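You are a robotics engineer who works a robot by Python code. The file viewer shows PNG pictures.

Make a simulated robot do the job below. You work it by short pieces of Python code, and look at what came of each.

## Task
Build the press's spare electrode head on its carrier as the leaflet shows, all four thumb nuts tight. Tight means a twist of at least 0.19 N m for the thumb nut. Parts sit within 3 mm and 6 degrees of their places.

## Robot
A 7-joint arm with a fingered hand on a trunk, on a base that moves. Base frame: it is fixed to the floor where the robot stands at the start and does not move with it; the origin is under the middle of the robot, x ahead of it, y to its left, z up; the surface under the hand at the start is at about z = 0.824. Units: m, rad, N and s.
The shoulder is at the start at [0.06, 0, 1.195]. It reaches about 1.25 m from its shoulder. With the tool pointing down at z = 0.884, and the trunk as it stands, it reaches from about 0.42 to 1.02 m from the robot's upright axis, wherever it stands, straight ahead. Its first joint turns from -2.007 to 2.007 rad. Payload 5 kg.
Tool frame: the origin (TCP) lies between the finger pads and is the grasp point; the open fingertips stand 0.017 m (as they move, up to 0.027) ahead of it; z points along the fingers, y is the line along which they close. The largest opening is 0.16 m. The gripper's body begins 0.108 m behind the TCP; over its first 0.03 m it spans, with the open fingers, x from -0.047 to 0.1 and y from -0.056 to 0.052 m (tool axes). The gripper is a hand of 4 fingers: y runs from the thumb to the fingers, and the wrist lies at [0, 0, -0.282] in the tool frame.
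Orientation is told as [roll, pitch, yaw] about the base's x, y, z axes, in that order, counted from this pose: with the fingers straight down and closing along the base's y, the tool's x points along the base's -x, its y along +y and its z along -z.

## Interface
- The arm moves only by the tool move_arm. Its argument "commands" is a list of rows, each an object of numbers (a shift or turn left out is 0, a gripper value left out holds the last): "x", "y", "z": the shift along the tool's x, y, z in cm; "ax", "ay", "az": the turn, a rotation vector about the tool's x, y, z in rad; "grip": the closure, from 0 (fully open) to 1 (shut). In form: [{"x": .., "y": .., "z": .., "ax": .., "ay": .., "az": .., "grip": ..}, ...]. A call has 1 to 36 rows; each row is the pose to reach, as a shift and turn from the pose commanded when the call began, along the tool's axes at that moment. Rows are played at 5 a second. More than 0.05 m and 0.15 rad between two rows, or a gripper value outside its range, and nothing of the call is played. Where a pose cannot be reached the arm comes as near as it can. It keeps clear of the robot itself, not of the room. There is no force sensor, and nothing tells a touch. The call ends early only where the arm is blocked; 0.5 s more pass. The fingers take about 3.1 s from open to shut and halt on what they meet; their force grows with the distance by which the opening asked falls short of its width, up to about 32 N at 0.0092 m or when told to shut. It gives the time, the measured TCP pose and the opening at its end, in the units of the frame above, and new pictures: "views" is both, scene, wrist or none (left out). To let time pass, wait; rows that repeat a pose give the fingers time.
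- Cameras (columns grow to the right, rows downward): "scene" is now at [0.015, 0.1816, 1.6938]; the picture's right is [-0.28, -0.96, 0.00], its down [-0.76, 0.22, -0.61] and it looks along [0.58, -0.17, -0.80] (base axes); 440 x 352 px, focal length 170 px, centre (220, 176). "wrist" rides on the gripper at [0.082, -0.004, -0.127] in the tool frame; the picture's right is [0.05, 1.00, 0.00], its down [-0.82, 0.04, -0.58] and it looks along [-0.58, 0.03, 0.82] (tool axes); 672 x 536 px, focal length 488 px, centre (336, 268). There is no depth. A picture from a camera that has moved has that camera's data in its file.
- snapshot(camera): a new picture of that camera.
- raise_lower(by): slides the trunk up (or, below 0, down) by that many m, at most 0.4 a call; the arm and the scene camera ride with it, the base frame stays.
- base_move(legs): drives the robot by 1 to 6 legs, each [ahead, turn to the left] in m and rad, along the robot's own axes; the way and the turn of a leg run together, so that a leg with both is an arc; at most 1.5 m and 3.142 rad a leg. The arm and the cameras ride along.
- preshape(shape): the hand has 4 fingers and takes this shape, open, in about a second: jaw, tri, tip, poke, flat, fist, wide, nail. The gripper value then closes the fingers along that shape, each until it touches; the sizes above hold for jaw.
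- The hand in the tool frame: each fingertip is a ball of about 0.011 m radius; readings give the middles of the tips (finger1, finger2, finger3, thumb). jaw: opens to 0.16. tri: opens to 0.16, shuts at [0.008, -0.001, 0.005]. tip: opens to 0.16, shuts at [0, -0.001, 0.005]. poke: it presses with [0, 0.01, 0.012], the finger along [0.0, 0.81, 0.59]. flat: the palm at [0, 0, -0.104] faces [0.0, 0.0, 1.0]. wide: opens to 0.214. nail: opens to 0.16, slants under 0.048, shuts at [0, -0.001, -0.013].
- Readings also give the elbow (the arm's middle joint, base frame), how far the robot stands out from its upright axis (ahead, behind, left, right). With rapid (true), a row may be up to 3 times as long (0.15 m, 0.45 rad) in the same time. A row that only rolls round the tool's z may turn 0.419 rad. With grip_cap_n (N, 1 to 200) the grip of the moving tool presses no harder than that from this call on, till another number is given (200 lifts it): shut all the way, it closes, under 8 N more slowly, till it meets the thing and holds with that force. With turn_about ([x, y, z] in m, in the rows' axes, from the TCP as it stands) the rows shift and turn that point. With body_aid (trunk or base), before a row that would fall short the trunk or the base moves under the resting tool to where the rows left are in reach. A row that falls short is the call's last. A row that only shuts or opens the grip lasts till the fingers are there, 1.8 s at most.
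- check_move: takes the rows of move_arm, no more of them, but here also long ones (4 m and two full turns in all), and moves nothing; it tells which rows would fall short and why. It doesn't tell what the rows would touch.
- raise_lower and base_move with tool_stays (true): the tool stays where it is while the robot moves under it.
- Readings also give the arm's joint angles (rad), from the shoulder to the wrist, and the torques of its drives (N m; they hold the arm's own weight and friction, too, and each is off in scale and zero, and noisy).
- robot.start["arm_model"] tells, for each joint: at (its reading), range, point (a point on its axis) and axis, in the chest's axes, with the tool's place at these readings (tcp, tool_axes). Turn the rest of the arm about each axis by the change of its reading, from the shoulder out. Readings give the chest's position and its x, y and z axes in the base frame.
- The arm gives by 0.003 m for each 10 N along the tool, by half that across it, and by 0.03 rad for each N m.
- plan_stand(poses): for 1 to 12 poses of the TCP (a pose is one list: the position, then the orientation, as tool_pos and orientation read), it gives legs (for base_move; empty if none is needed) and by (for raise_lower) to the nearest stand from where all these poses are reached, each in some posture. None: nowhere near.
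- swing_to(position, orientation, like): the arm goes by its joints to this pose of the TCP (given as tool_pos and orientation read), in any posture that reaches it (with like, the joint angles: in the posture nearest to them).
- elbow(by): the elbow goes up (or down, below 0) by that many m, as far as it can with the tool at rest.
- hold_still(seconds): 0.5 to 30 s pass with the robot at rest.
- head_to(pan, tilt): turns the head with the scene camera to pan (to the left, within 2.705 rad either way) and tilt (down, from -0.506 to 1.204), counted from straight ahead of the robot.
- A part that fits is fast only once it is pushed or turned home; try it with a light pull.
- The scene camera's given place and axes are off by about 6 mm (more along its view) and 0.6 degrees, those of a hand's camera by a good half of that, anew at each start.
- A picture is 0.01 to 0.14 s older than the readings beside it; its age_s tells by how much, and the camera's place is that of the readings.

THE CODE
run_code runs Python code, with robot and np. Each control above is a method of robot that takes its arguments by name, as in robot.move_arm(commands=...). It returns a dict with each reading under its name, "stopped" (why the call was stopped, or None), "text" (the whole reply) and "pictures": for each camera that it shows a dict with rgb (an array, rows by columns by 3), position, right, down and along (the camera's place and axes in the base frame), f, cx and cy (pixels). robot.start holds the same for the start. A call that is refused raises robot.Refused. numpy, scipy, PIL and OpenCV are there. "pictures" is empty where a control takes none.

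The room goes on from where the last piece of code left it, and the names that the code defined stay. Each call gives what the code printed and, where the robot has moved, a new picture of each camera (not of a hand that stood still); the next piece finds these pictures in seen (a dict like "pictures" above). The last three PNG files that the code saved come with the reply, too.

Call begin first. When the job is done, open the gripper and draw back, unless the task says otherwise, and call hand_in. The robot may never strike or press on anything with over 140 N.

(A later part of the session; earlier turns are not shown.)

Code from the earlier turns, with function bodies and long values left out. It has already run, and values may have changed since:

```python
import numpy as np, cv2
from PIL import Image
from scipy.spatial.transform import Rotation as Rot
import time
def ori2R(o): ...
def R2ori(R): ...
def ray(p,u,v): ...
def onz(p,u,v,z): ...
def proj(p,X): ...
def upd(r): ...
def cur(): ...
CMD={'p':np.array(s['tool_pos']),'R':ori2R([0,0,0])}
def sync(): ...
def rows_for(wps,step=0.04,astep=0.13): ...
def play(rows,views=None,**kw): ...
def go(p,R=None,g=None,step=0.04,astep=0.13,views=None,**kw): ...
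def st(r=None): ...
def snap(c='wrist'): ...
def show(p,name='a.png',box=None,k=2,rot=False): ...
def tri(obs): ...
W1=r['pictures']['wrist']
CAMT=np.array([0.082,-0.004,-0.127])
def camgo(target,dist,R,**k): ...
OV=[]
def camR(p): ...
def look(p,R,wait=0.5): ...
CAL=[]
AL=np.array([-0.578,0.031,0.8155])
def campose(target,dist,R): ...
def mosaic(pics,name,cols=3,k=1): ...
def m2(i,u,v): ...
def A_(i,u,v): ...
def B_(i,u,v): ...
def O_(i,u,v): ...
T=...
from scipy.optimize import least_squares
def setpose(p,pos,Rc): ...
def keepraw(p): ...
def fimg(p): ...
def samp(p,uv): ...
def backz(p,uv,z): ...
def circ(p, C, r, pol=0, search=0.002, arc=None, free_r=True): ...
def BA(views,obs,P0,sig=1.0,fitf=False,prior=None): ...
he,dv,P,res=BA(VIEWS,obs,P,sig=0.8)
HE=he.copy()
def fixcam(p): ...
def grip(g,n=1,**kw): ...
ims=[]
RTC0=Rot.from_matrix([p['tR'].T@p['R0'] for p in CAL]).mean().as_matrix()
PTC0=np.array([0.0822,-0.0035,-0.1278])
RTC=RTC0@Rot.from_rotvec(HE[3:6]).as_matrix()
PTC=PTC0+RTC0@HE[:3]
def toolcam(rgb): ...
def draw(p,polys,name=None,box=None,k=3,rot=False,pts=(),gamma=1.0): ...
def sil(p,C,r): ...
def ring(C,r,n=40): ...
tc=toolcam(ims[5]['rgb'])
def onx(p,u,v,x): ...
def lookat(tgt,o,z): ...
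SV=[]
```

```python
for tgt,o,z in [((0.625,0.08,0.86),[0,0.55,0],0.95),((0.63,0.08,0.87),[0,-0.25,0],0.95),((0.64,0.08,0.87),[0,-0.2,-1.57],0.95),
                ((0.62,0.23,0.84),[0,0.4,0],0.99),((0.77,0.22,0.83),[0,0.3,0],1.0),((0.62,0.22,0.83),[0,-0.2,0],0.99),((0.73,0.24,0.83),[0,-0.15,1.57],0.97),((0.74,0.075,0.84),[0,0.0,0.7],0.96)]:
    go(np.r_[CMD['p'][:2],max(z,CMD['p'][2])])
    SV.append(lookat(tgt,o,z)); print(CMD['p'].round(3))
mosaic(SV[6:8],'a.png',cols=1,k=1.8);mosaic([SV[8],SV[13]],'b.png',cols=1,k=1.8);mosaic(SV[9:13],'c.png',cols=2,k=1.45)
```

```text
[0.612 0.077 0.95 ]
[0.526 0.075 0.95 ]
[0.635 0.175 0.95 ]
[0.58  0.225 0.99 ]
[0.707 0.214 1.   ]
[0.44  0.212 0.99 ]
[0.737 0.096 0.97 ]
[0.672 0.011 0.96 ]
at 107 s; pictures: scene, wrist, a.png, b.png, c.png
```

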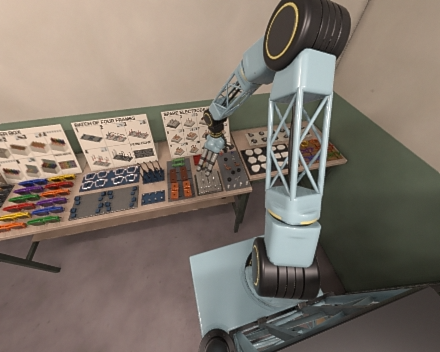

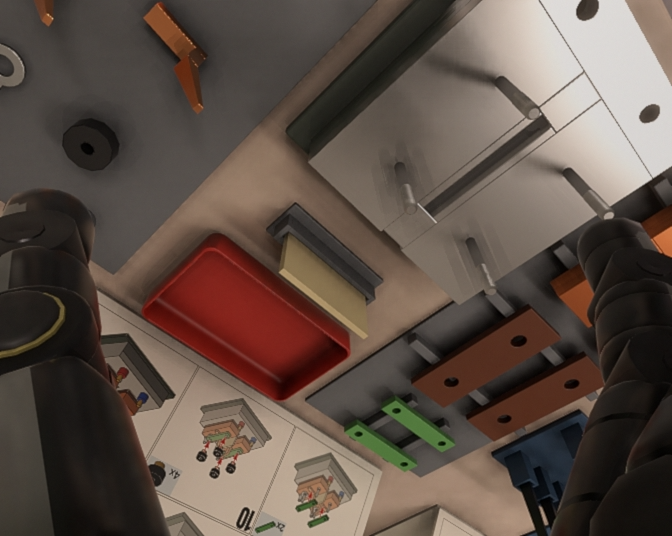

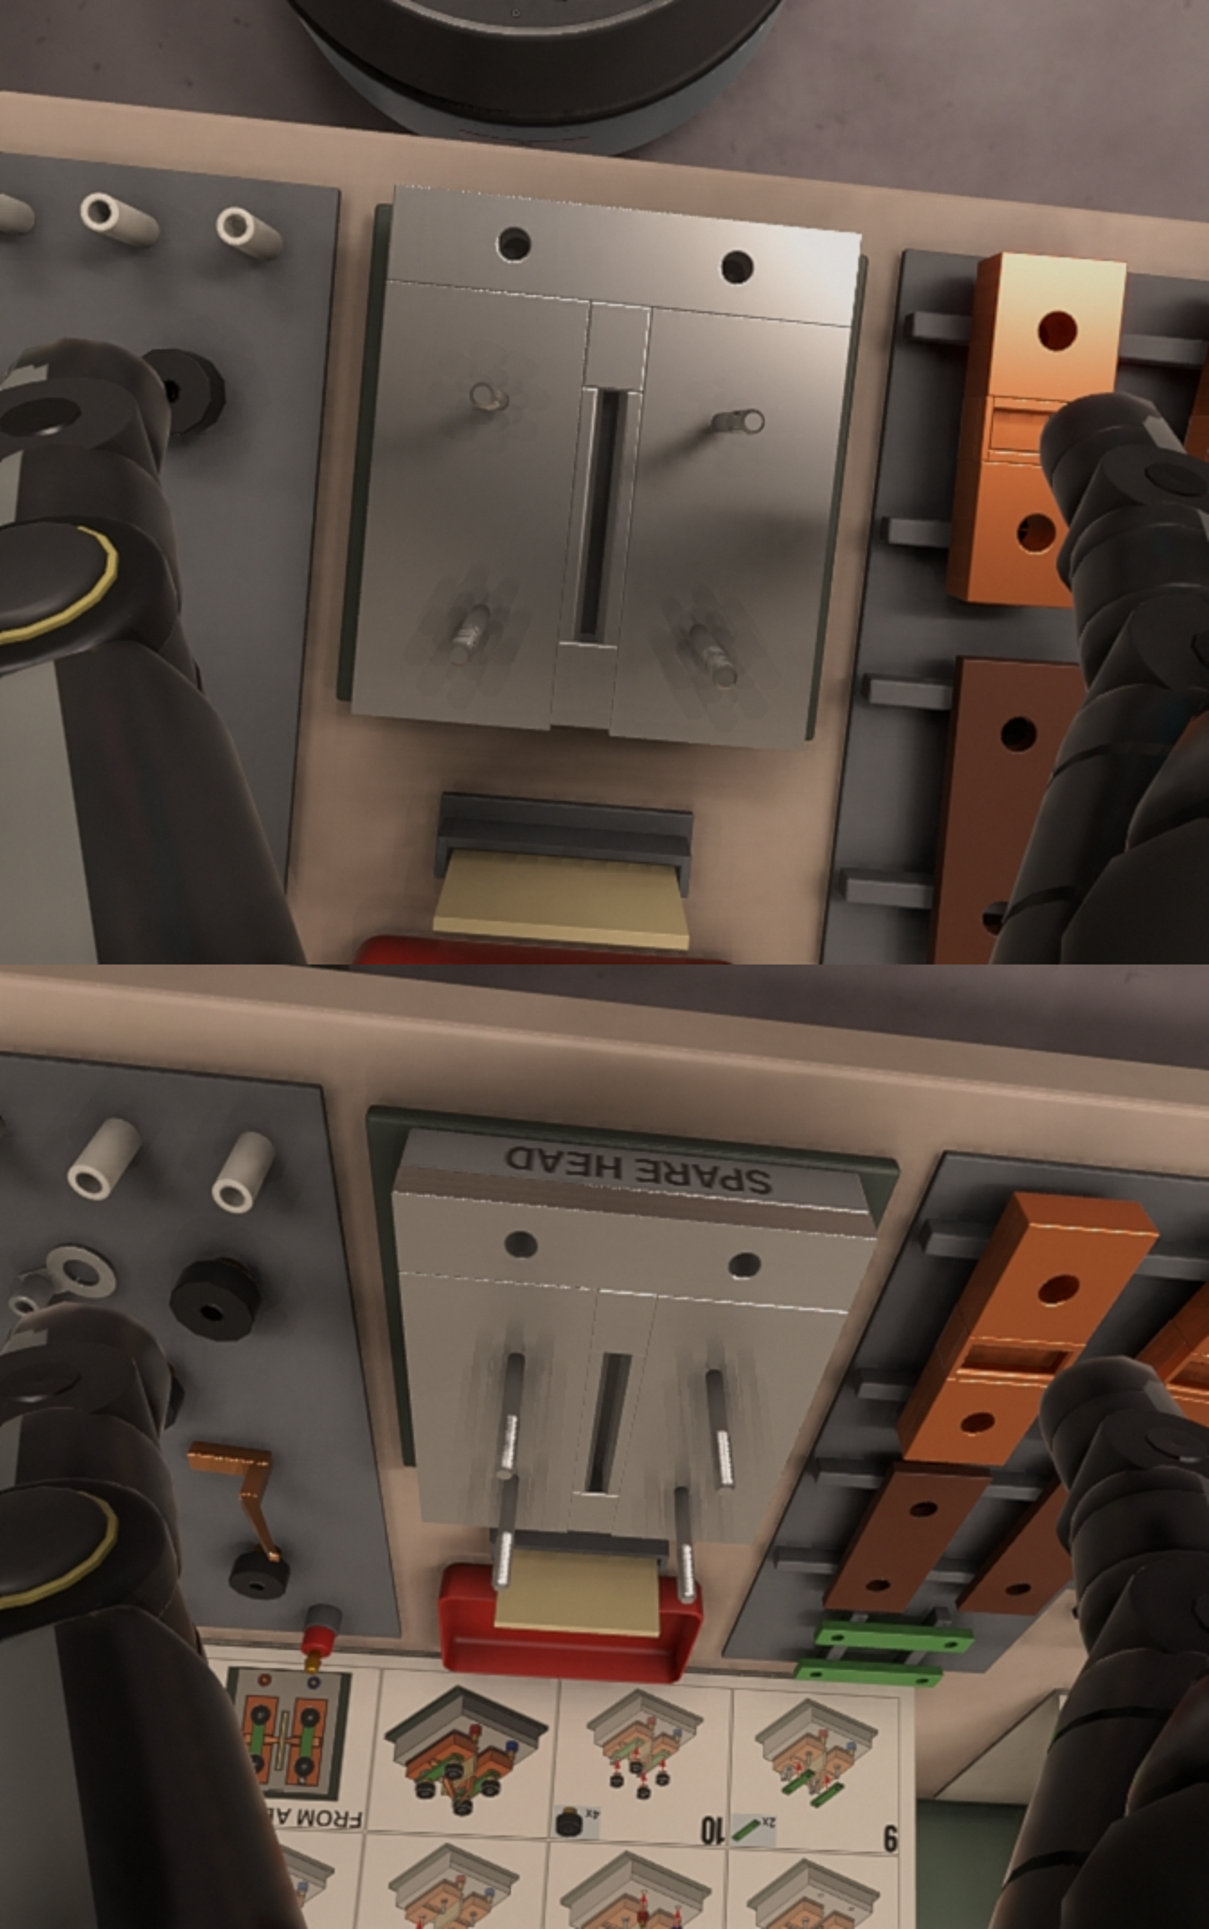

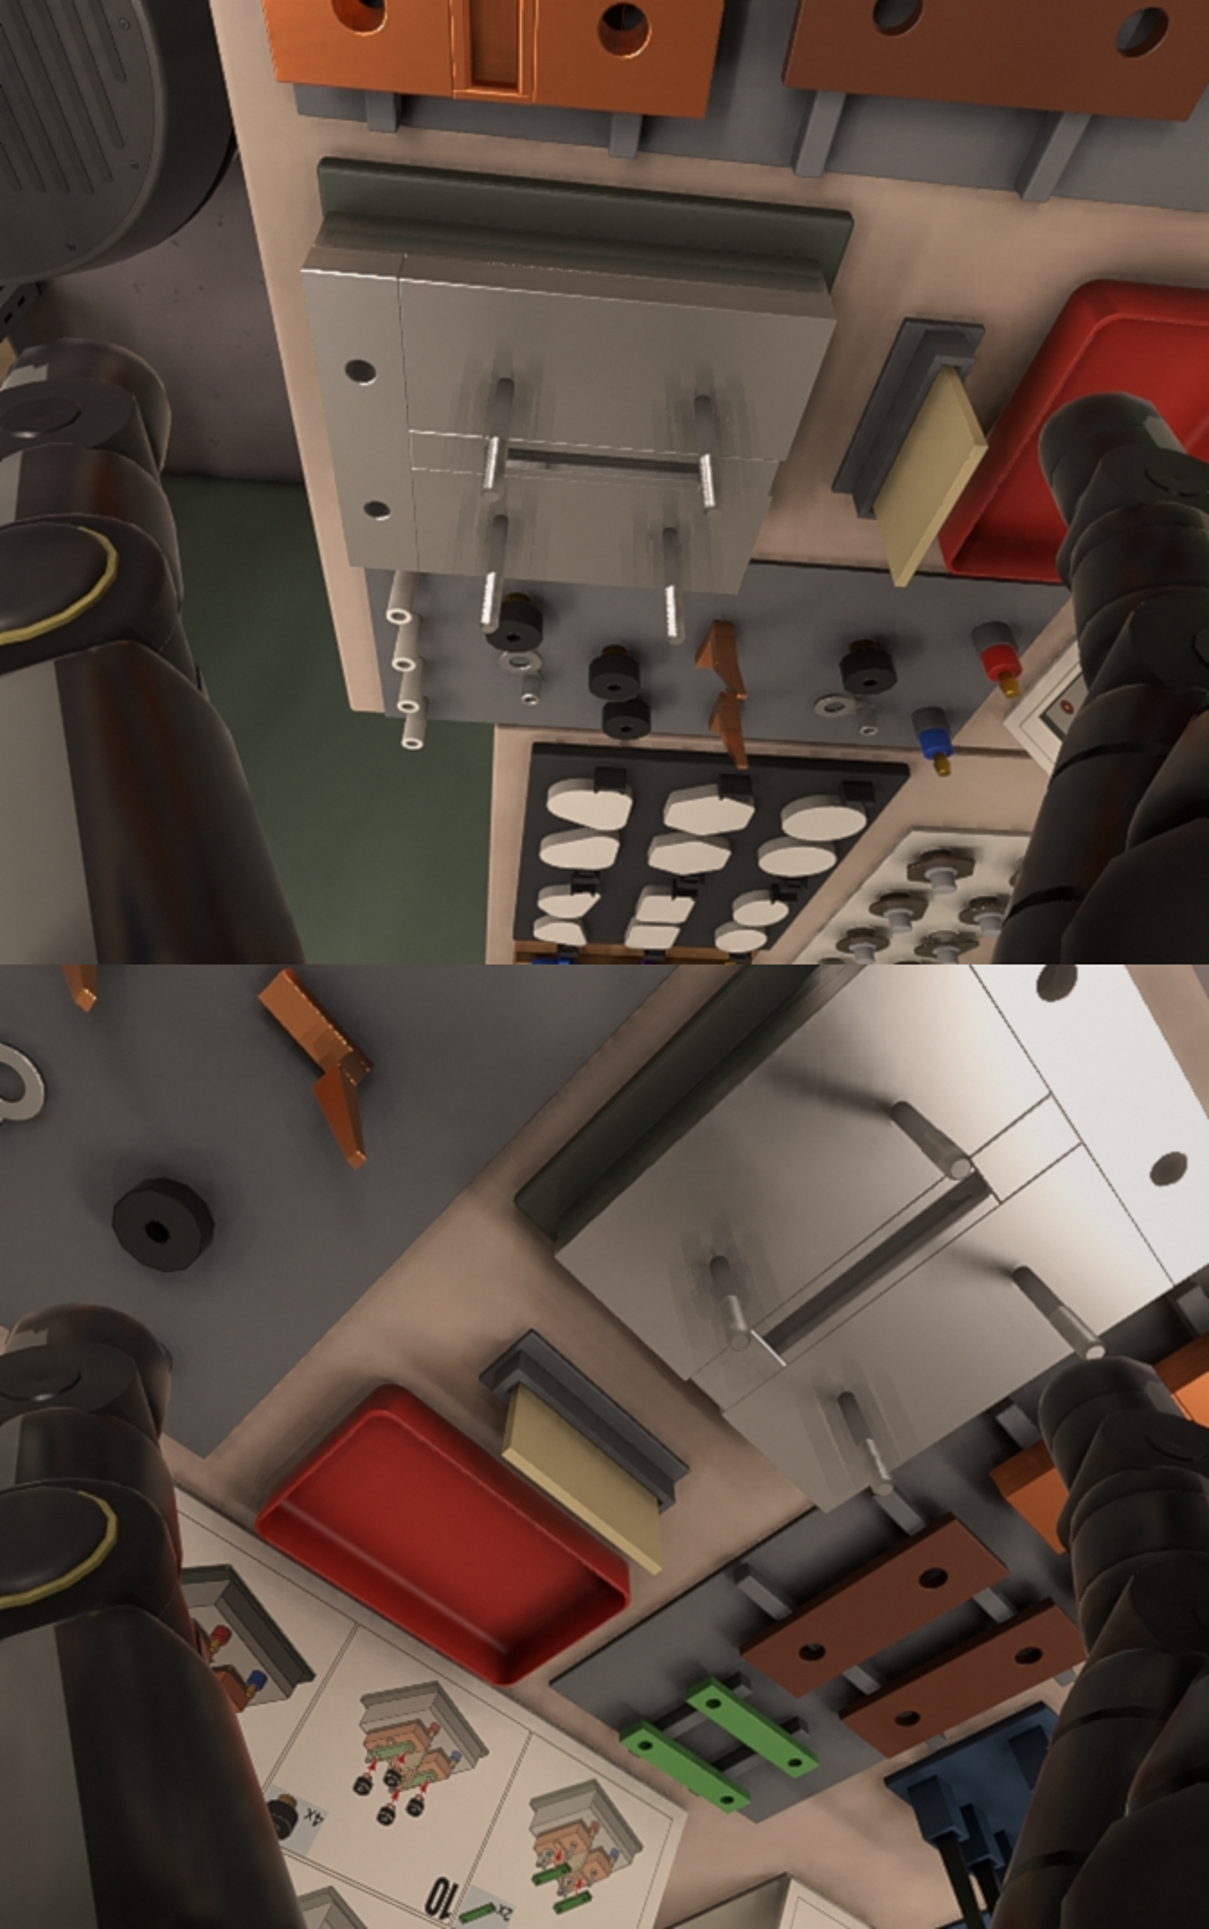

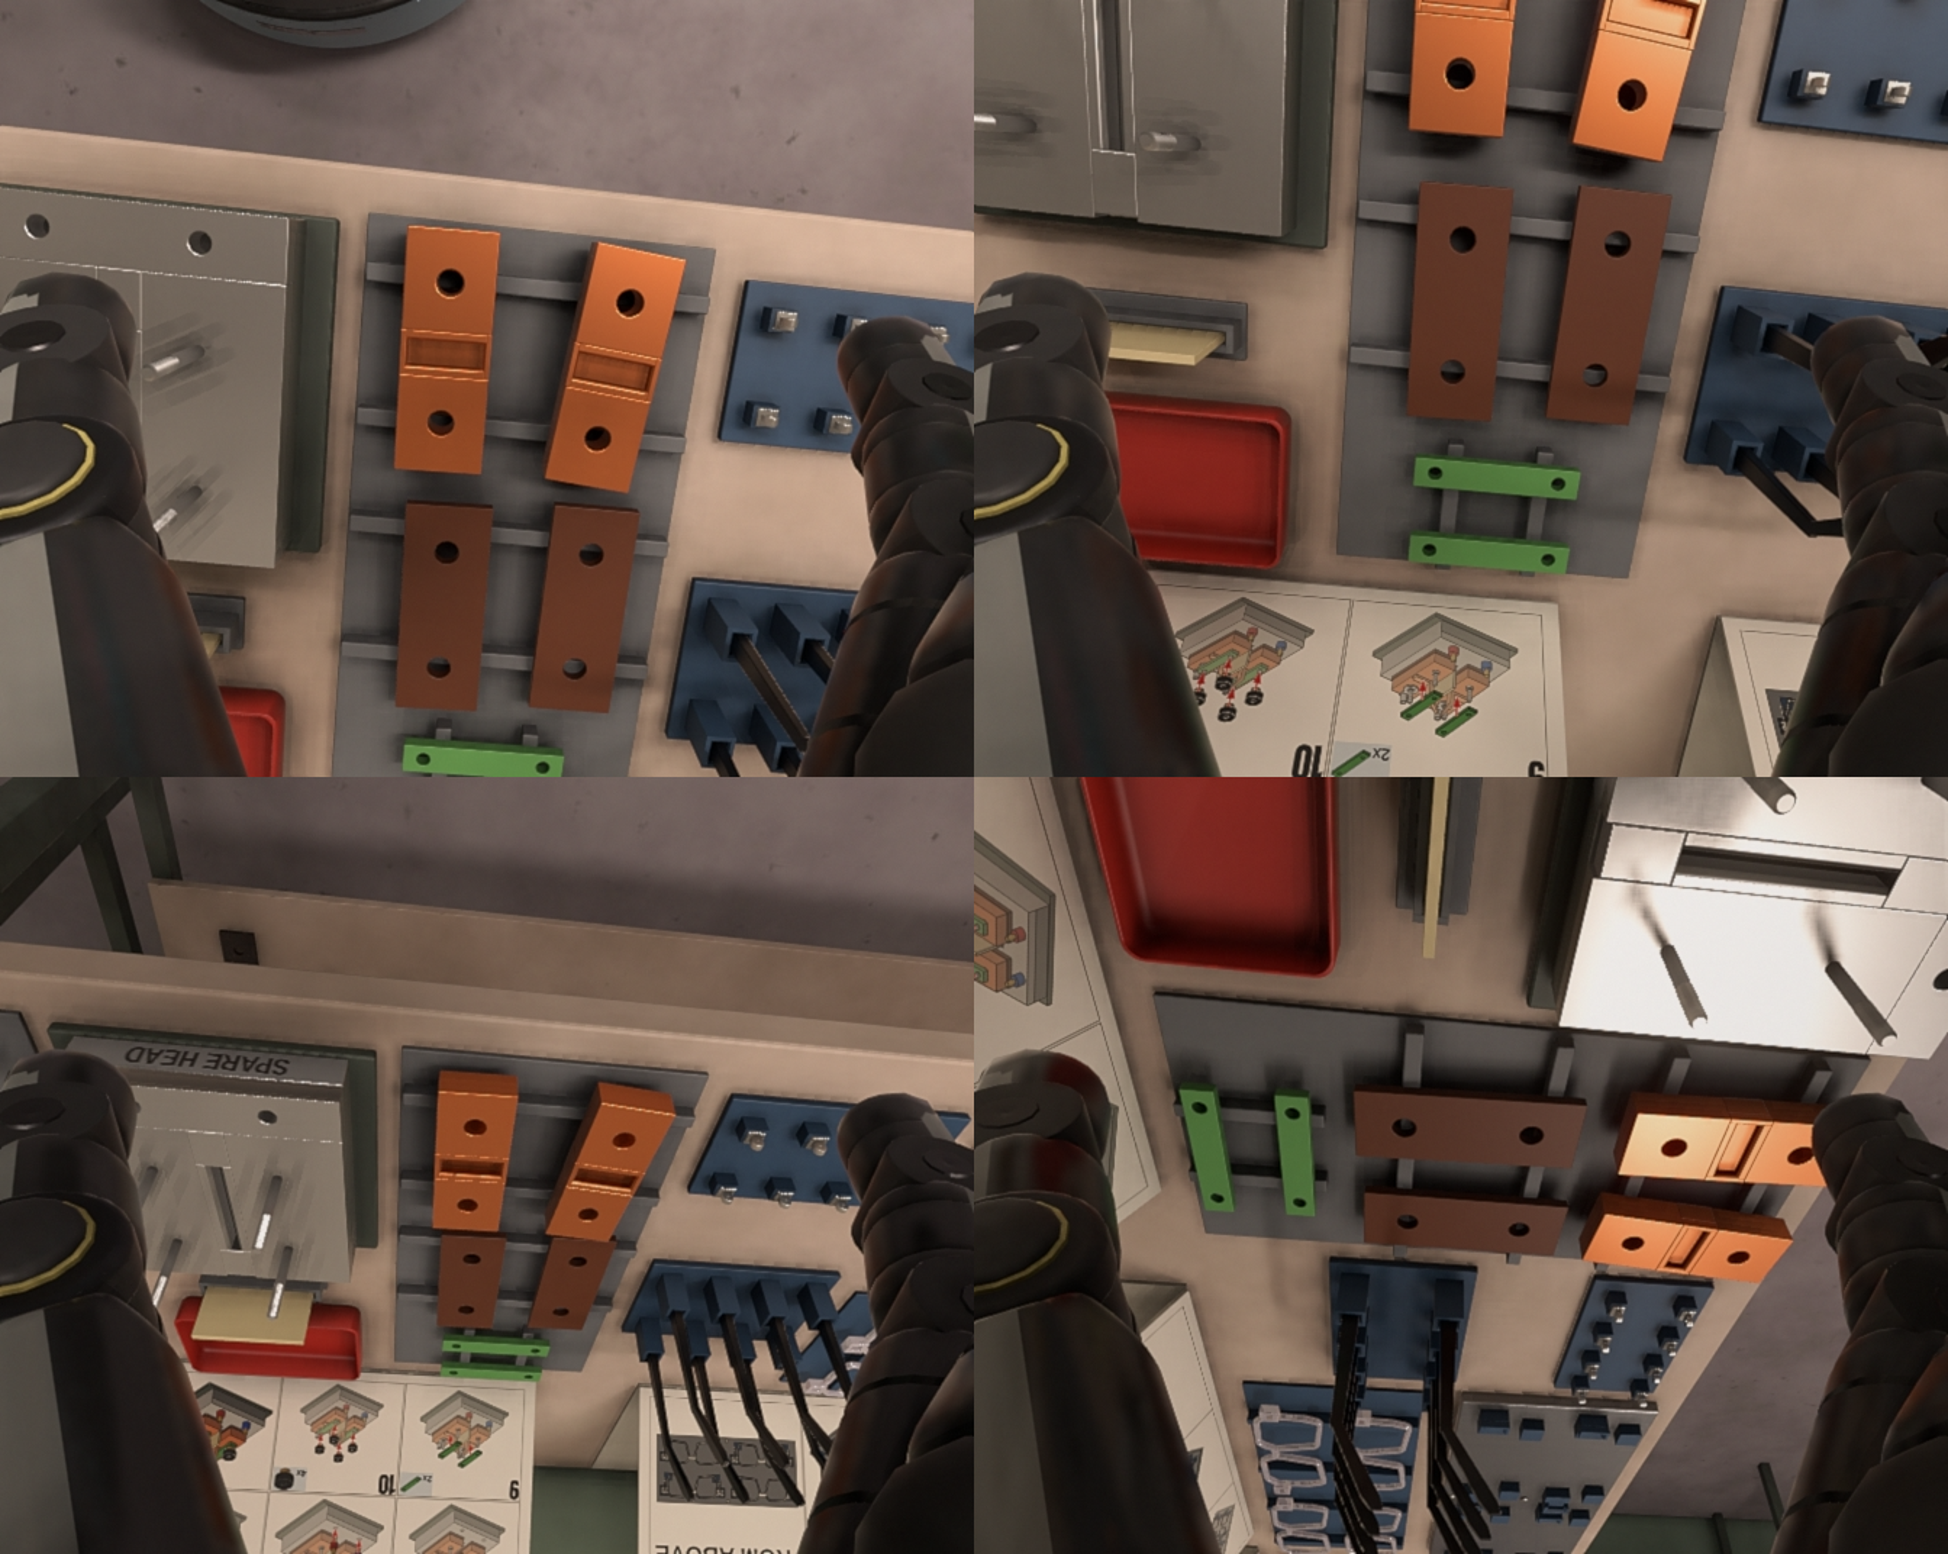

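```python
VIEWS=CAL+OV+[W1]+SV
def handmask(shape):
    m=np.zeros((536,672),np.uint8)
    cv2.fillPoly(m,[np.array([(0,200),(20,180),(80,180),(102,215),(108,360),(145,440),(178,536),(0,536)])],1)
    if shape=='jaw': cv2.fillPoly(m,[np.array([(672,120),(615,125),(603,160),(610,210),(572,225),(572,280),(545,295),(545,440),(522,536),(672,536)])],1)
    else: cv2.fillPoly(m,[np.array([(672,240),(635,210),(590,212),(570,245),(585,370),(545,536),(672,536)])],1)
    return m
for p in VIEWS: p['mask']=handmask('tip' if any(p is q for q in SV) else 'jaw')
def vis(p,X,m=3):
    X=np.atleast_2d(X); uv=proj(p,X); ok=(uv[:,0]>m)&(uv[:,0]<672-m)&(uv[:,1]>m)&(uv[:,1]<536-m)&((X-p['position'])@p['along']>0.02)
    if 'mask' in p:
        ii=np.clip(uv.astype(int),0,[671,535]); ok&=p['mask'][ii[:,1],ii[:,0]]==0
    return ok
CIR=dict(hR=(0.0046,1),hL=(0.0046,1),b1F=(0.0058,1),b1B=(0.0058,1),b2F=(0.0058,1),b2B=(0.0058,1),p1F=(0.0058,0),p1B=(0.0058,0),p2F=(0.0058,0),p2B=(0.0058,0),
 g1R=(0.0035,1),g1L=(0.0035,1),g2R=(0.0035,1),g2L=(0.0035,1),sl1=(0.0033,1),sl2=(0.0033,1),sl3=(0.0033,1),sl4=(0.0033,1),lug1=(0.0057,1),lug2=(0.0057,1),n1=(0.003,1),n2=(0.003,1),n3=(0.003,1),n4=(0.003,1))
t0=time.time()
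for it in range(2):
    obs2=[];RAD={k:[] for k in CIR}
    for p in VIEWS:
        for k,(r_,pol) in CIR.items():
            if vis(p,ring(P[k],r_*1.3,12)).all() and ray(p,*proj(p,P[k]))[2]<-0.6:
                c,rr,q=circ(p,P[k],r_,pol,search=0.0015 if it==0 else 0.0007)
                if q[0]>6 and q[1]<0.35 and abs(rr-r_)<0.0006: obs2.append((k,p)+tuple(proj(p,c))+(0.25,)); RAD[k].append(rr)
    obs_m=[(k,)+tuple(o)+(0.8,) for k in T if k not in CIR and k!='cFR' for o in T[k]]
    P0={k:v for k,v in P.items() if k!='cFR'}
    he,dv,P,res=BA(VIEWS,obs2+obs_m,P0)
    print(len(obs2),he.round(4),np.median(np.abs(res[:len(obs2)])),time.time()-t0)
print((dv*1000).round(1))
for k in P: print(k,(P[k]*1000).round(1), (len(RAD[k]),round(np.median(RAD[k])*1000,2)) if RAD.get(k) else '')
```

```text
183 [-0.0023  0.0007 -0.0038  0.0018  0.0024  0.0012  0.    ] 0.041522686965691946 20.078559160232544
181 [-0.0023  0.0007 -0.0038  0.0018  0.0024  0.0012  0.    ] 0.041237969910568495 22.97739267349243
[[-0.4  0.  -0.2  0.8 -0.3  0.3]
 [ 1.  -0.1  0.7 -0.2 -0.3 -0. ]
 [-0.2 -0.5  0.2  0.6 -1.5 -0.1]
 [-0.2 -0.3  0.4 -0.9 -0.1  0.9]
 [-0.5  0.6  0.3 -0.5  0.5 -0.2]
 [ 0.1 -0.3  0.2 -0.6  0.5 -0.9]
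 [ 0.1  0.1  0.1  1.2  0.  -0.2]
 [-0.7  0.  -0.4  1.1  0.  -0.4]
 [ 0.2 -0.  -0.2  0.1  0.1  1.1]
 [-0.1 -0.1 -0.4  1.4 -0.5 -0.5]
 [-0.3 -0.  -0.2  0.4  0.  -0.5]
 [ 0.3  0.3  0.6 -0.7  0.6  0.8]
 [ 0.6  0.7 -0.2 -0.5  2.2 -0.3]
 [ 0.3 -0.5  0.1 -0.2 -0.9 -0.5]
 [-0.6 -0.6 -0.3 -0.3 -0.9  0.2]
 [-0.1  0.3  0.3 -0.7 -0.3  0.3]
 [-0.1 -0.2 -1.4 -0.1  0.5 -0.7]
 [-0.1 -0.8 -0.2  0.6 -1.   0.6]
 [ 0.5  0.3 -0.3  0.5  0.9  0.6]
 [ 0.9  0.  -1.1 -0.8  0.3 -1.7]
 [-0.6  0.5  0.8  0.   0.8  1. ]
 [-0.5  0.2  0.1  0.8  0.6  0. ]
 [ 0.8  0.1  0.4 -0.7 -1.8 -0.5]
 [-0.4  0.2  0.5 -1.   0.9  1. ]]
hR [559.9  51.5 861.5] (14, np.float64(4.42))
hL [563.3 113.4 861.4] (15, np.float64(4.38))
sFR_tip [602.7  49.  905.2] 
sFL_tip [605.9 110.8 906.1] 
sBR_tip [662.4  46.1 906.5] 
sBL_tip [665.7 108.  905.5] 
cFL [552.5 147.2 860.7] 
cBR [692.5  10.2 860.7] 
cBL [698.4 140.2 861.1] 
b1F [575.1 211.1 850.3] (10, np.float64(5.6))
b1B [635.1 209.2 850.3] (11, np.float64(5.55))
b2F [579.9 286.5 850.2] (3, np.float64(5.62))
b2B [639.3 277.7 850.2] (5, np.float64(5.58))
p1F [699.9 213.7 840.3] (9, np.float64(5.54))
p1B [759.8 212.  840.3] (9, np.float64(5.53))
p2F [698.6 281.2 840.1] (4, np.float64(5.62))
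p2B [758.6 278.1 840. ] (5, np.float64(5.55))
g1R [811.1 206.  840.3] (7, np.float64(3.32))
g1L [814.3 265.9 840.3] (4, np.float64(3.27))
g2R [853.1 204.7 840.2] (5, np.float64(3.33))
g2L [856.3 264.6 840.3] (4, np.float64(3.27))
sl1 [556.6 -28.3 850.9] (13, np.float64(3.24))
sl2 [554.6 -66.3 850.9] (9, np.float64(3.22))
sl3 [ 552.5 -104.3  850.8] (6, np.float64(3.17))
sl4 [ 550.4 -142.2  850.8] (4, np.float64(3.19))
n1 [604.2 -49.1 846. ] (12, np.float64(3.29))
n2 [651.5 -88.7 846.1] (10, np.float64(3.19))
n3 [ 660.2 -129.   846.1] (5, np.float64(3.37))
n4 [772.1 -76.5 846. ] (7, np.float64(3.24))
lug1 [605.  -97.  828.3] (6, np.float64(5.47))
lug1b [ 610.7 -112.9  839.7] 
lug2 [ 771.4 -131.2  828.6] (4, np.float64(5.41))
lug2b [ 788.  -133.3  839.7] 
red [829.9 -60.2 857.9] 
blue [ 826.2 -140.3  857.3] 
e1tip [702.7 -45.6 872.8] 
e2tip [ 714.2 -110.9  872.4] 
matR_FL [537.9  -6.7 823.4] 
matR_BL [857.4 -24.  822.4] 
matL_FR [548.1 173.7 822.4] 
matL_BR [866.6 156.6 823.5]
at 107 s; pictures: none, as the robot has not moved
```

```python
HE=he.copy(); RTC=RTC0@Rot.from_rotvec(HE[3:6]).as_matrix(); PTC=PTC0+RTC0@HE[:3]
def edgepts(p,X,Tn,rng=2.5,thr=5):
    # X points on a model edge, Tn 3D tangents. returns measured pixel, normal, strength
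    uv=proj(p,X); t=proj(p,X+Tn*1e-4)-uv; t/=np.linalg.norm(t,axis=1,keepdims=True); n=np.stack([-t[:,1],t[:,0]],1)
    s_=np.arange(-rng-1,rng+1.01,0.25)
    U=uv[:,None,None]+n[:,None,None]*s_[None,:,None,None]+t[:,None,None]*np.array([-1,0,1.])[None,None,:,None]
    I=samp(p,U).mean(2); g=np.linalg.norm(I[:,4:]-I[:,:-4],axis=-1)/1.73; s2=s_[2:-2]
    j=np.argmax(g,1); gm=g.max(1); w=np.maximum(g-0.6*gm[:,None],0)**2*(np.abs(s2[None]-s2[j][:,None])<1.3)+1e-12
    off=(w*s2).sum(1)/w.sum(1); ok=(gm>thr)&(j>1)&(j<len(s2)-2)
    return uv+n*off[:,None],n,gm,ok
def segpts(A,B,step=0.004):
    A,B=np.array(A,float),np.array(B,float); L=np.linalg.norm(B-A); n=max(3,int(L/step)); f=(np.arange(n)+0.5)/n
    return A+f[:,None]*(B-A),np.tile((B-A)/L,(n,1))
def fitline(A,B,out=None,views=None,rng=3,fixz=False):
    A,B=np.array(A,float),np.array(B,float); d=(B-A)/np.linalg.norm(B-A); nn=np.cross([0,0,1.],d)
    for it in range(3):
        M=[]
        for p in views or VIEWS:
            if out is not None and (p['position']-A)@np.array(out)>-0.005: continue
            X,Tn=segpts(A,B); v=vis(p,X,5)
            if v.sum()<3: continue
            uv,n,gm,ok=edgepts(p,X[v],Tn[v],rng if it==0 else 1.5)
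            if ok.sum()>2: M.append((p,((X[v]-A)@d/np.linalg.norm(B-A))[ok],uv[ok],n[ok]))
        def f(x):
            a=A+nn*x[0]+[0,0,x[2]]; b=B+nn*x[1]+[0,0,x[2]]
            return np.concatenate([((proj(p,a+fr[:,None]*(b-a))-uv)*n).sum(1) for p,fr,uv,n in M]+[[x[2]/(1e-6 if fixz else 0.005)]])
        o=least_squares(f,np.zeros(3),loss='cauchy',f_scale=0.3,x_scale=1e-3); x=o.x
        A=A+nn*x[0]+[0,0,x[2]];B=B+nn*x[1]+[0,0,x[2]]
    return A,B,len(M),float(np.median(np.abs(o.fun)))
yawC=-0.0545; OC=np.array([0.6341,0.0785,0.8615])
def Rz(a): return Rot.from_rotvec([0,0,a]).as_matrix()
def Cw(x,y,z=0): return OC+Rz(yawC)@np.array([x,y,z])/1000
def toC(X): return (np.array(X)-OC)@Rz(yawC)*1000
for k in ['hR','hL','cFL','cBR','cBL','matR_FL','matR_BL','matL_FR','matL_BR']: print(k,toC(P[k]).round(1))
ex,ey=Rz(yawC)[:,0],Rz(yawC)[:,1]
LN={}
for k,(a,b,out) in dict(cF=((-85,-62,0),(-85,62,0),-ex),cB1=((61,-62,0),(61,-10,0),ex),cB2=((61,10,0),(61,62,0),ex),cR=((-83,-65,0),(59,-65,0),-ey),cL=((-83,65,0),(59,65,0),ey),
   mRL=((-89,-90,-37),(225,-90,-37),ey),mRF=((-91,-92,-37),(-91,-238,-37),-ex),mRB=((229,-92,-37),(229,-238,-37),ex),mRR=((-89,-240,-37),(225,-240,-37),-ey),
   mLR=((-89,90,-37),(225,90,-37),-ey),mLF=((-91,92,-37),(-91,238,-37),-ex),mLB=((229,92,-37),(229,238,-37),ex),mLL=((-89,240,-37),(225,240,-37),ey)).items():
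    try:
        A,B,n,e=fitline(Cw(*a),Cw(*b),out,rng=4); LN[k]=(A,B,out); print(k,toC(A).round(2),toC(B).round(2),n,round(e,2))
    except Exception as ex_: print(k,'fail',ex_)
draw(SV[6],[np.array(v[:2]) for v in LN.values()]+[ring(Cw(sx*30,sy*31,z),0.003) for sx in(-1,1) for sy in(-1,1) for z in (0,44)],'a.png',box=(170,80,520,440),k=5)
draw(SV[8],[np.array(v[:2]) for v in LN.values()]+[ring(Cw(sx*30,sy*31,z),0.003) for sx in(-1,1) for sy in(-1,1) for z in (0,44)],'b.png',box=(150,70,500,400),k=5);
```

```text
hR [-72.6 -31.    0. ]
hL [-72.6  31.   -0.1]
cFL [-85.2  64.2  -0.8]
cBR [ 62.  -65.   -0.8]
cBL [60.9 65.1 -0.4]
matR_FL [-91.4 -90.3 -38.1]
matR_BL [228.5 -90.1 -39.1]
matL_FR [-91.1  90.4 -39.1]
matL_BR [227.9  90.7 -38. ]
cF [-85.21 -62.     0.6 ] [-85.16  62.     0.6 ] 11 0.15
cB1 [ 62.45 -62.    -0.08] [ 62.53 -10.    -0.08] 18 0.15
cB2 [62.61 10.   -0.32] [62.58 62.   -0.32] 16 0.16
cR [-83.   -64.96  -0.12] [ 59.   -65.08  -0.12] 11 0.09
cL [-83.    64.55   0.18] [59.   64.7   0.18] 9 0.12
mRL [-89.   -89.81 -36.41] [225.   -90.05 -36.41] 8 0.17
mRF [-91.61 -92.   -37.74] [ -91.53 -238.    -37.74] 10 0.15
mRB [228.32 -92.   -36.29] [ 228.34 -238.    -36.29] 11 0.16
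mRR [ -89.   -248.26  -37.9 ] [ 225.   -248.36  -37.9 ] 12 0.25
mLR [-89.    89.74 -36.84] [225.    89.88 -36.84] 7 0.18
mLF [-91.49  92.   -37.07] [-91.42 238.   -37.07] 8 0.17
mLB [228.59  92.   -36.94] [228.48 238.   -36.94] 10 0.23
mLL [-89.   245.66 -36.7 ] [225.   245.82 -36.7 ] 10 0.16
at 107 s; pictures: a.png, b.png
```

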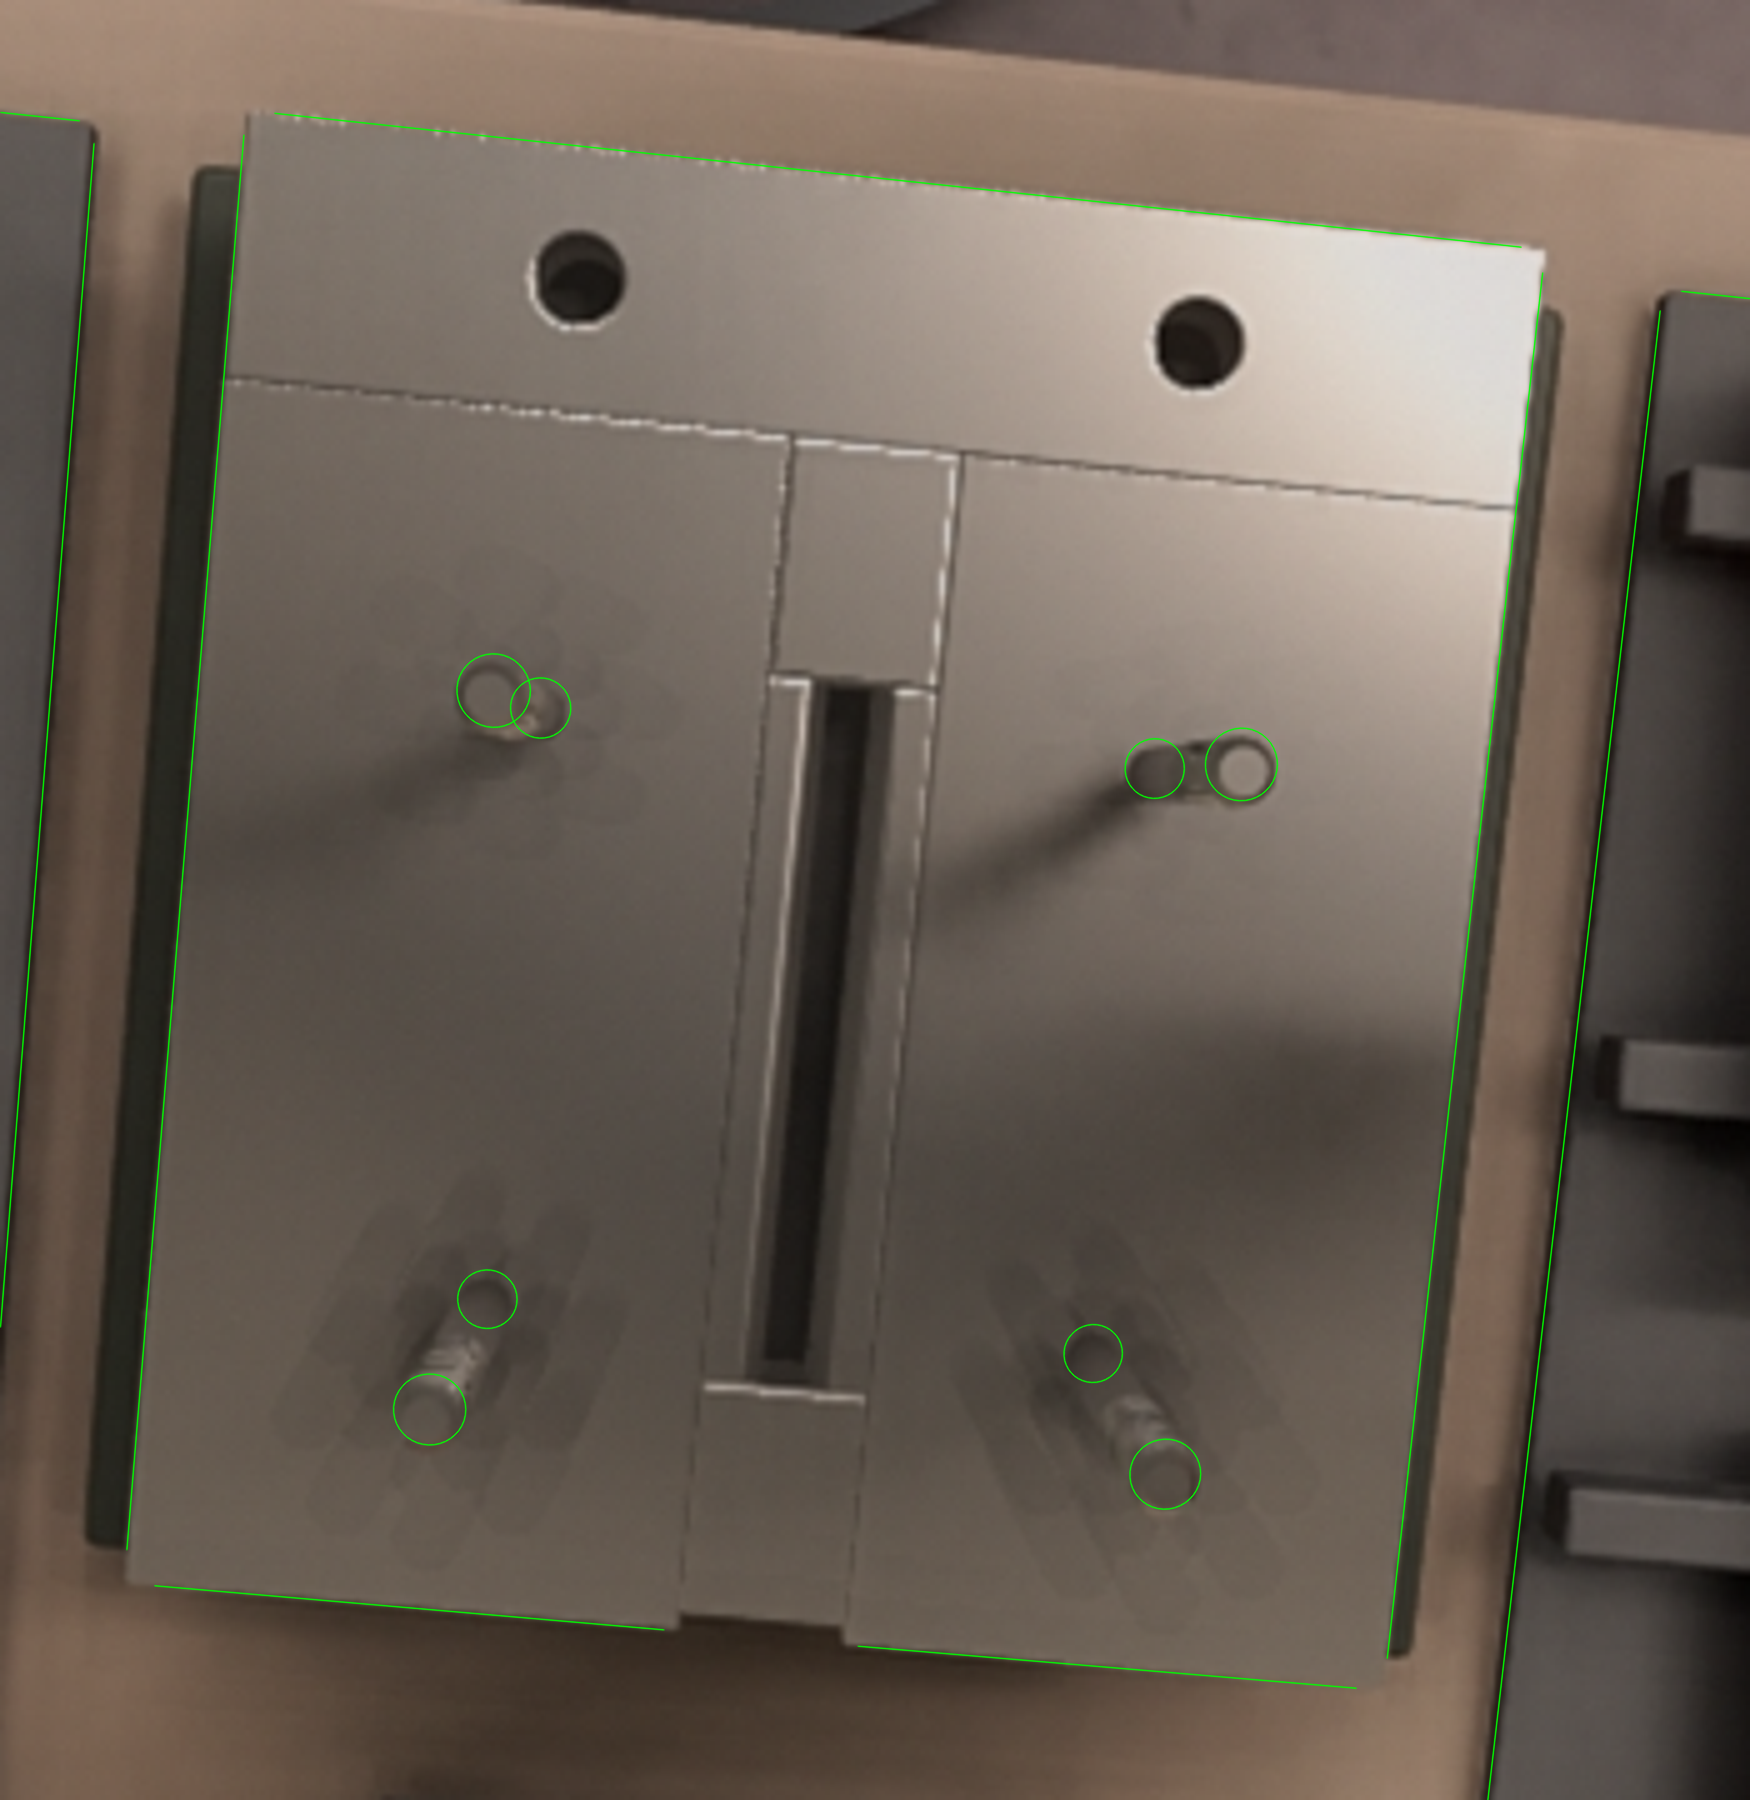

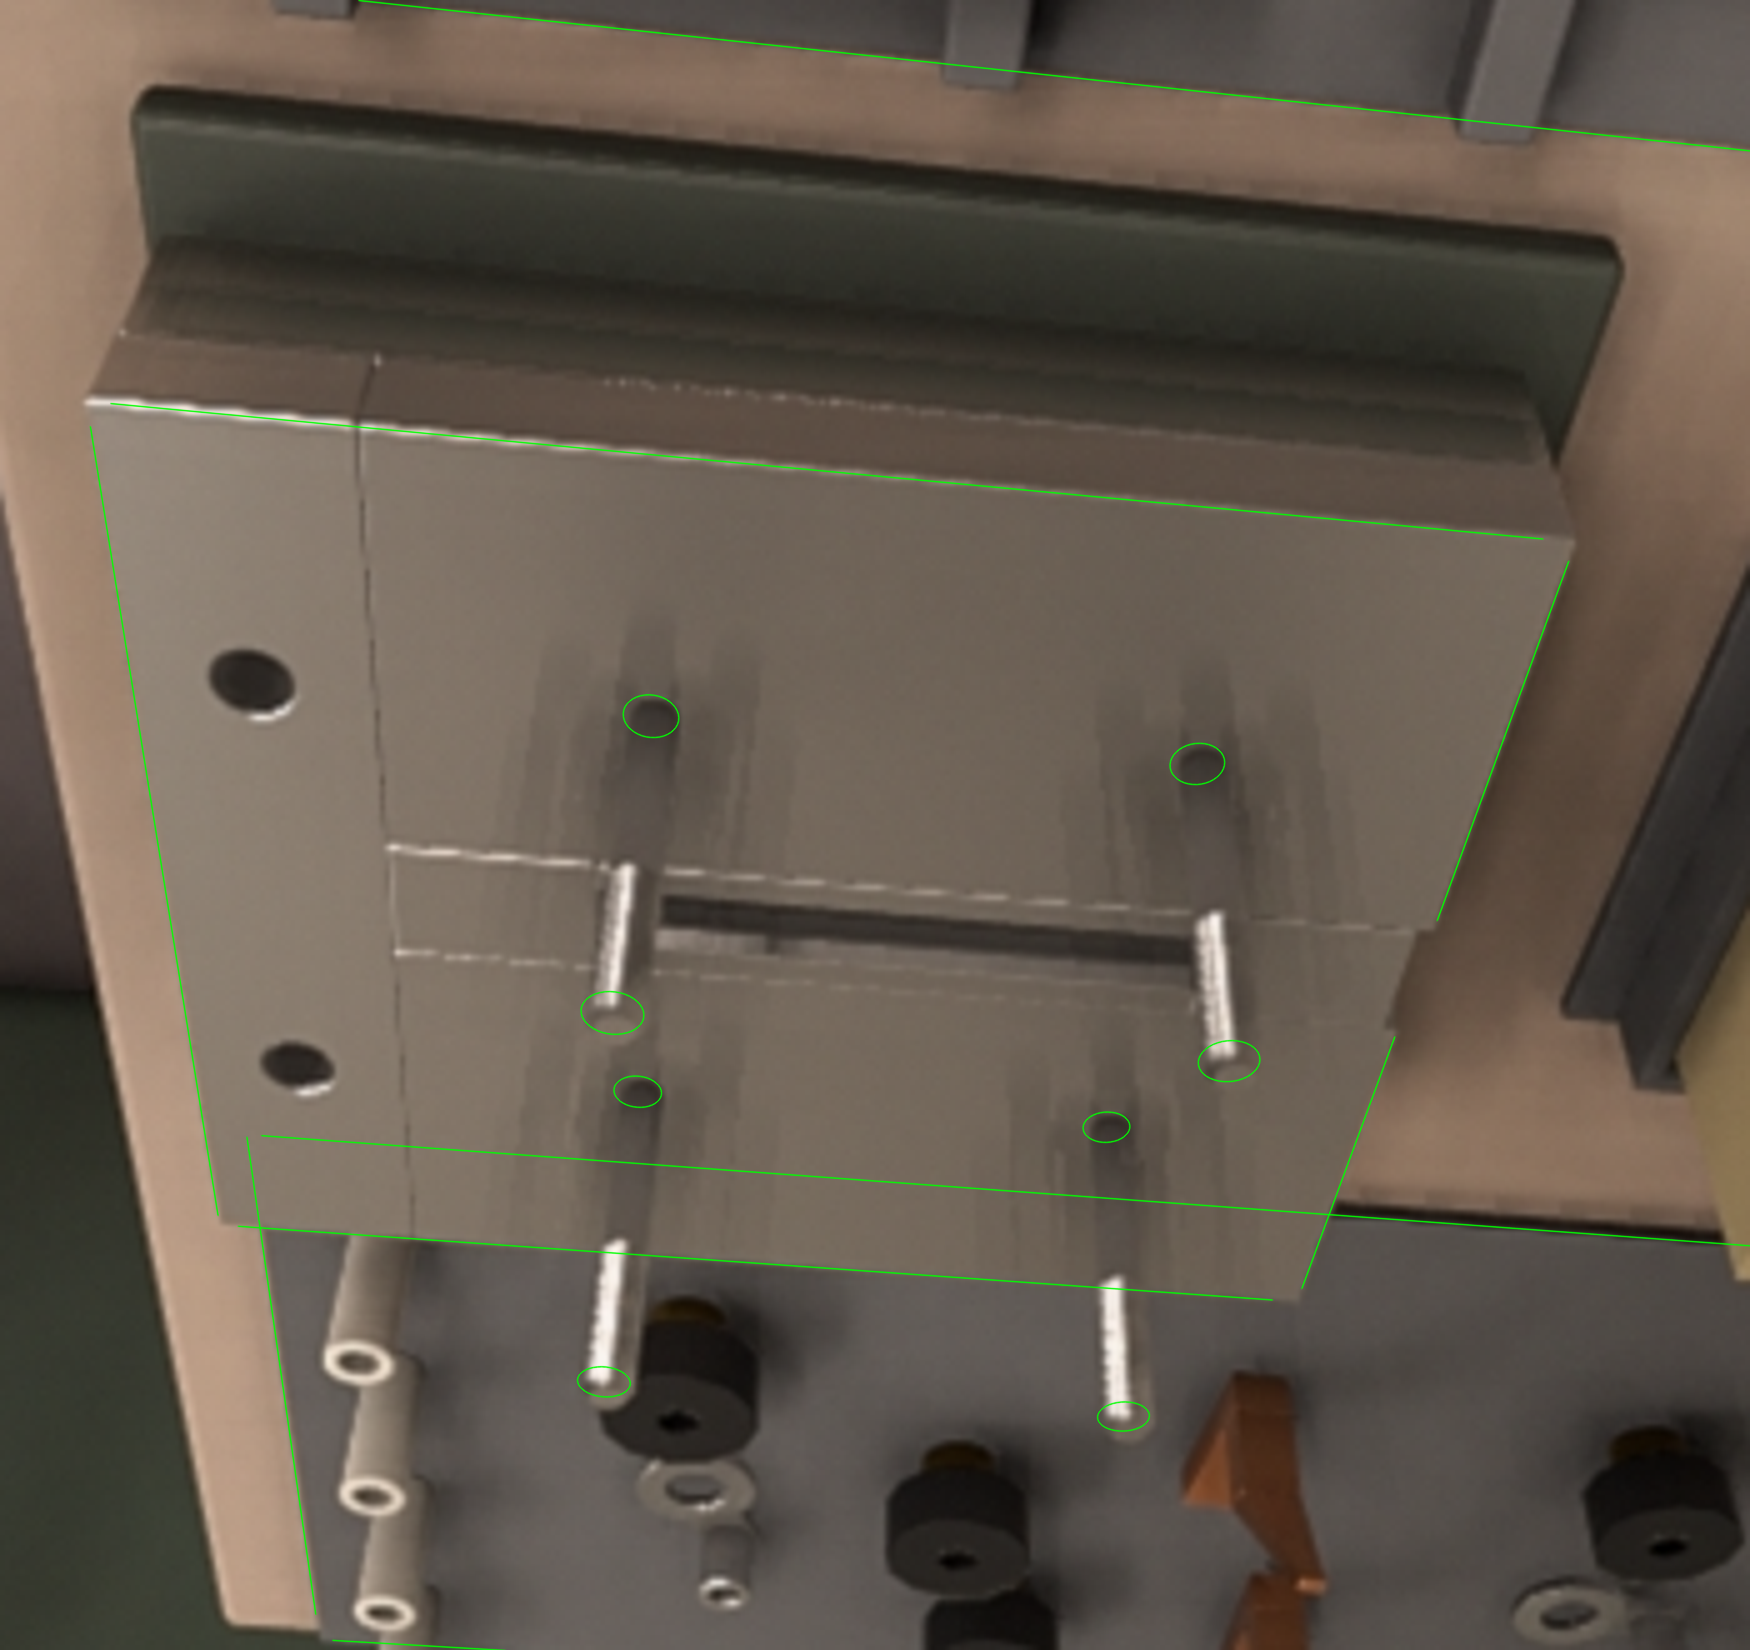

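```python
def mvcirc(C,r,pol=0,views=None,search=0.001,qmin=5):
    C=np.array(C,float)
    for it in range(2):
        o=[];rs=[]
        for p in views or VIEWS:
            if vis(p,ring(C,r*1.2,12)).all() and ray(p,*proj(p,C))[2]<-0.6 and np.linalg.norm(C-p['position'])<0.34:
                c,rr,q=circ(p,C,r,pol,search=search if it==0 else 0.0005)
                if q[0]>qmin and q[1]<0.35: o.append((p,)+tuple(proj(p,c))); rs.append(rr)
        if len(o)<2: return C,r,len(o),99
        f=lambda x: np.concatenate([proj(p,x)-[u,v] for p,u,v in o])
        oo=least_squares(f,C,loss='cauchy',f_scale=0.2,x_scale=1e-3); C=oo.x; r=np.median(rs)
    return C,r,len(o),np.median(np.abs(oo.fun))
def pc(n,res): print(n,(res[0]*1000).round(2),'C',toC(res[0]).round(2),'r',round(res[1]*1000,2),res[2],round(res[3],2))
for sx in(-1,1):
    for sy in(-1,1): pc('stud',mvcirc(Cw(sx*30,sy*31,46),0.002))
for k in ['sl1','sl2','sl4']: pc(k,mvcirc(P[k],0.0051,-1))
for k in ['n1','n2','n3','n4']: pc(k,mvcirc(P[k],0.0118,1,qmin=3))
for k in ['lug1','lug2']: pc(k,mvcirc(P[k],0.010,-1))
for k in ['lug1b','lug2b']: pc(k,mvcirc(P[k]+[0,0,.001],0.0027,1)); pc(k,mvcirc(P[k]+[0,0,.001],0.0045,-1))
for k in ['red','blue']: pc(k,mvcirc(P[k]+[0,0,.001],0.0032))
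for k,(a,b,out) in dict(slR=((-33,-2.5,-5),(33,-2.5,-5),ey),slL=((-33,2.5,-5),(33,2.5,-5),-ey)).items():
    A,B,n,e=fitline(Cw(*a),Cw(*b),None,rng=3,views=[CAL[0],CAL[1],OV[1],SV[6],SV[7],OV[0],OV[2]]); print(k,toC(A).round(2),toC(B).round(2),n,round(e,2))
def zoom(p,X,w,k=None,polys=(),pts=(),gamma=1.0,size=600):
    u,v=proj(p,X); h=w/((np.array(X)-p['position'])@p['along'])*p['f']/2; h=int(h); u,v=int(u),int(v)
    im=draw(p,polys,None,box=(u-h,v-h,u+h,v+h),k=size/(2*h),pts=pts,gamma=gamma)
    return cv2.resize(im,(size,size)),(u-h,v-h,size/(2*h))
Z=[];ZI=[]
for p,X,w in [(SV[3],P['e1tip']-[0,.02,.025],0.08),(SV[2],P['e1tip']-[0,.02,.025],0.08),(SV[1],P['e1tip']-[0,.02,.025],0.08),(SV[4],P['red']-[0,0,.015],0.06),(SV[4],P['lug2']+[.008,0,0.005],0.05),(SV[8],P['n4']-[0,0,.01],0.05),(SV[9],(P['b1F']+P['b1B'])/2,0.06),(SV[12],(P['b1F']+P['b1B'])/2,0.07),(SV[7],(P['b1F']+P['b1B'])/2,0.07)]:
    a,b=zoom(p,X,w,gamma=0.75); Z.append(a); ZI.append((p,)+b)
mosaic(Z,'a.png',cols=3)
```

```text
stud [603.63  49.14 906.64] C [-28.82 -30.97  45.14] r 2.46 3 0.15
stud [606.35 111.06 907.56] C [-29.48  31.    46.06] r 2.04 6 0.08
stud [662.74  46.03 907.67] C [ 30.36 -30.86  46.17] r 2.21 8 0.35
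stud [665.91 108.26 906.74] C [30.14 31.44 45.24] r 2.28 9 0.32
sl1 [556.6  -28.32 850.88] C [ -71.57 -110.88  -10.62] r 5.26 10 0.08
sl2 [554.54 -66.26 850.77] C [ -71.56 -148.88  -10.73] r 5.28 7 0.05
sl4 [ 550.46 -142.22  850.61] C [ -71.49 -224.95  -10.89] r 5.27 2 0.03
n1 [604.27 -49.09 845.18] C [ -22.83 -129.02  -16.32] r 12.83 5 0.05
n2 [651.64 -88.78 845.05] C [  26.63 -166.08  -16.45] r 12.92 5 0.08
n3 [ 660.4  -129.05  845.48] C [  37.57 -205.81  -16.02] r 12.84 4 0.04
n4 [772.29 -76.53 845.12] C [ 146.43 -147.28  -16.38] r 12.88 3 0.03
lug1 [604.94 -97.03 828.23] C [ -19.55 -176.85  -33.27] r 10.55 2 0.02
lug2 [ 771.38 -131.2   828.64] C [ 148.5  -201.91  -32.86] r 10.52 2 0.02
lug1b [ 610.58 -112.69  840.08] C [ -13.07 -192.19  -21.42] r 2.95 2 0.03
lug1b [ 610.68 -112.74  840.  ] C [ -12.97 -192.23  -21.5 ] r 4.64 2 0.01
lug2b [ 788.02 -133.22  840.27] C [ 165.22 -203.02  -21.23] r 2.83 2 0.03
lug2b [ 787.98 -133.24  840.36] C [ 165.18 -203.04  -21.14] r 4.69 2 0.01
red [830.38 -60.33 859.11] C [ 203.55 -127.93   -2.39] r 3.4 3 0.04
blue [ 826.21 -140.27  858.25] C [ 203.74 -207.98   -3.25] r 3.2 1 99
slR [-33.    -4.27  -0.45] [33.   -4.27 -0.45] 7 0.14
slL [-33.     2.06  -6.  ] [33.    2.03 -6.  ] 6 0.16
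at 107 s; pictures: a.png
```

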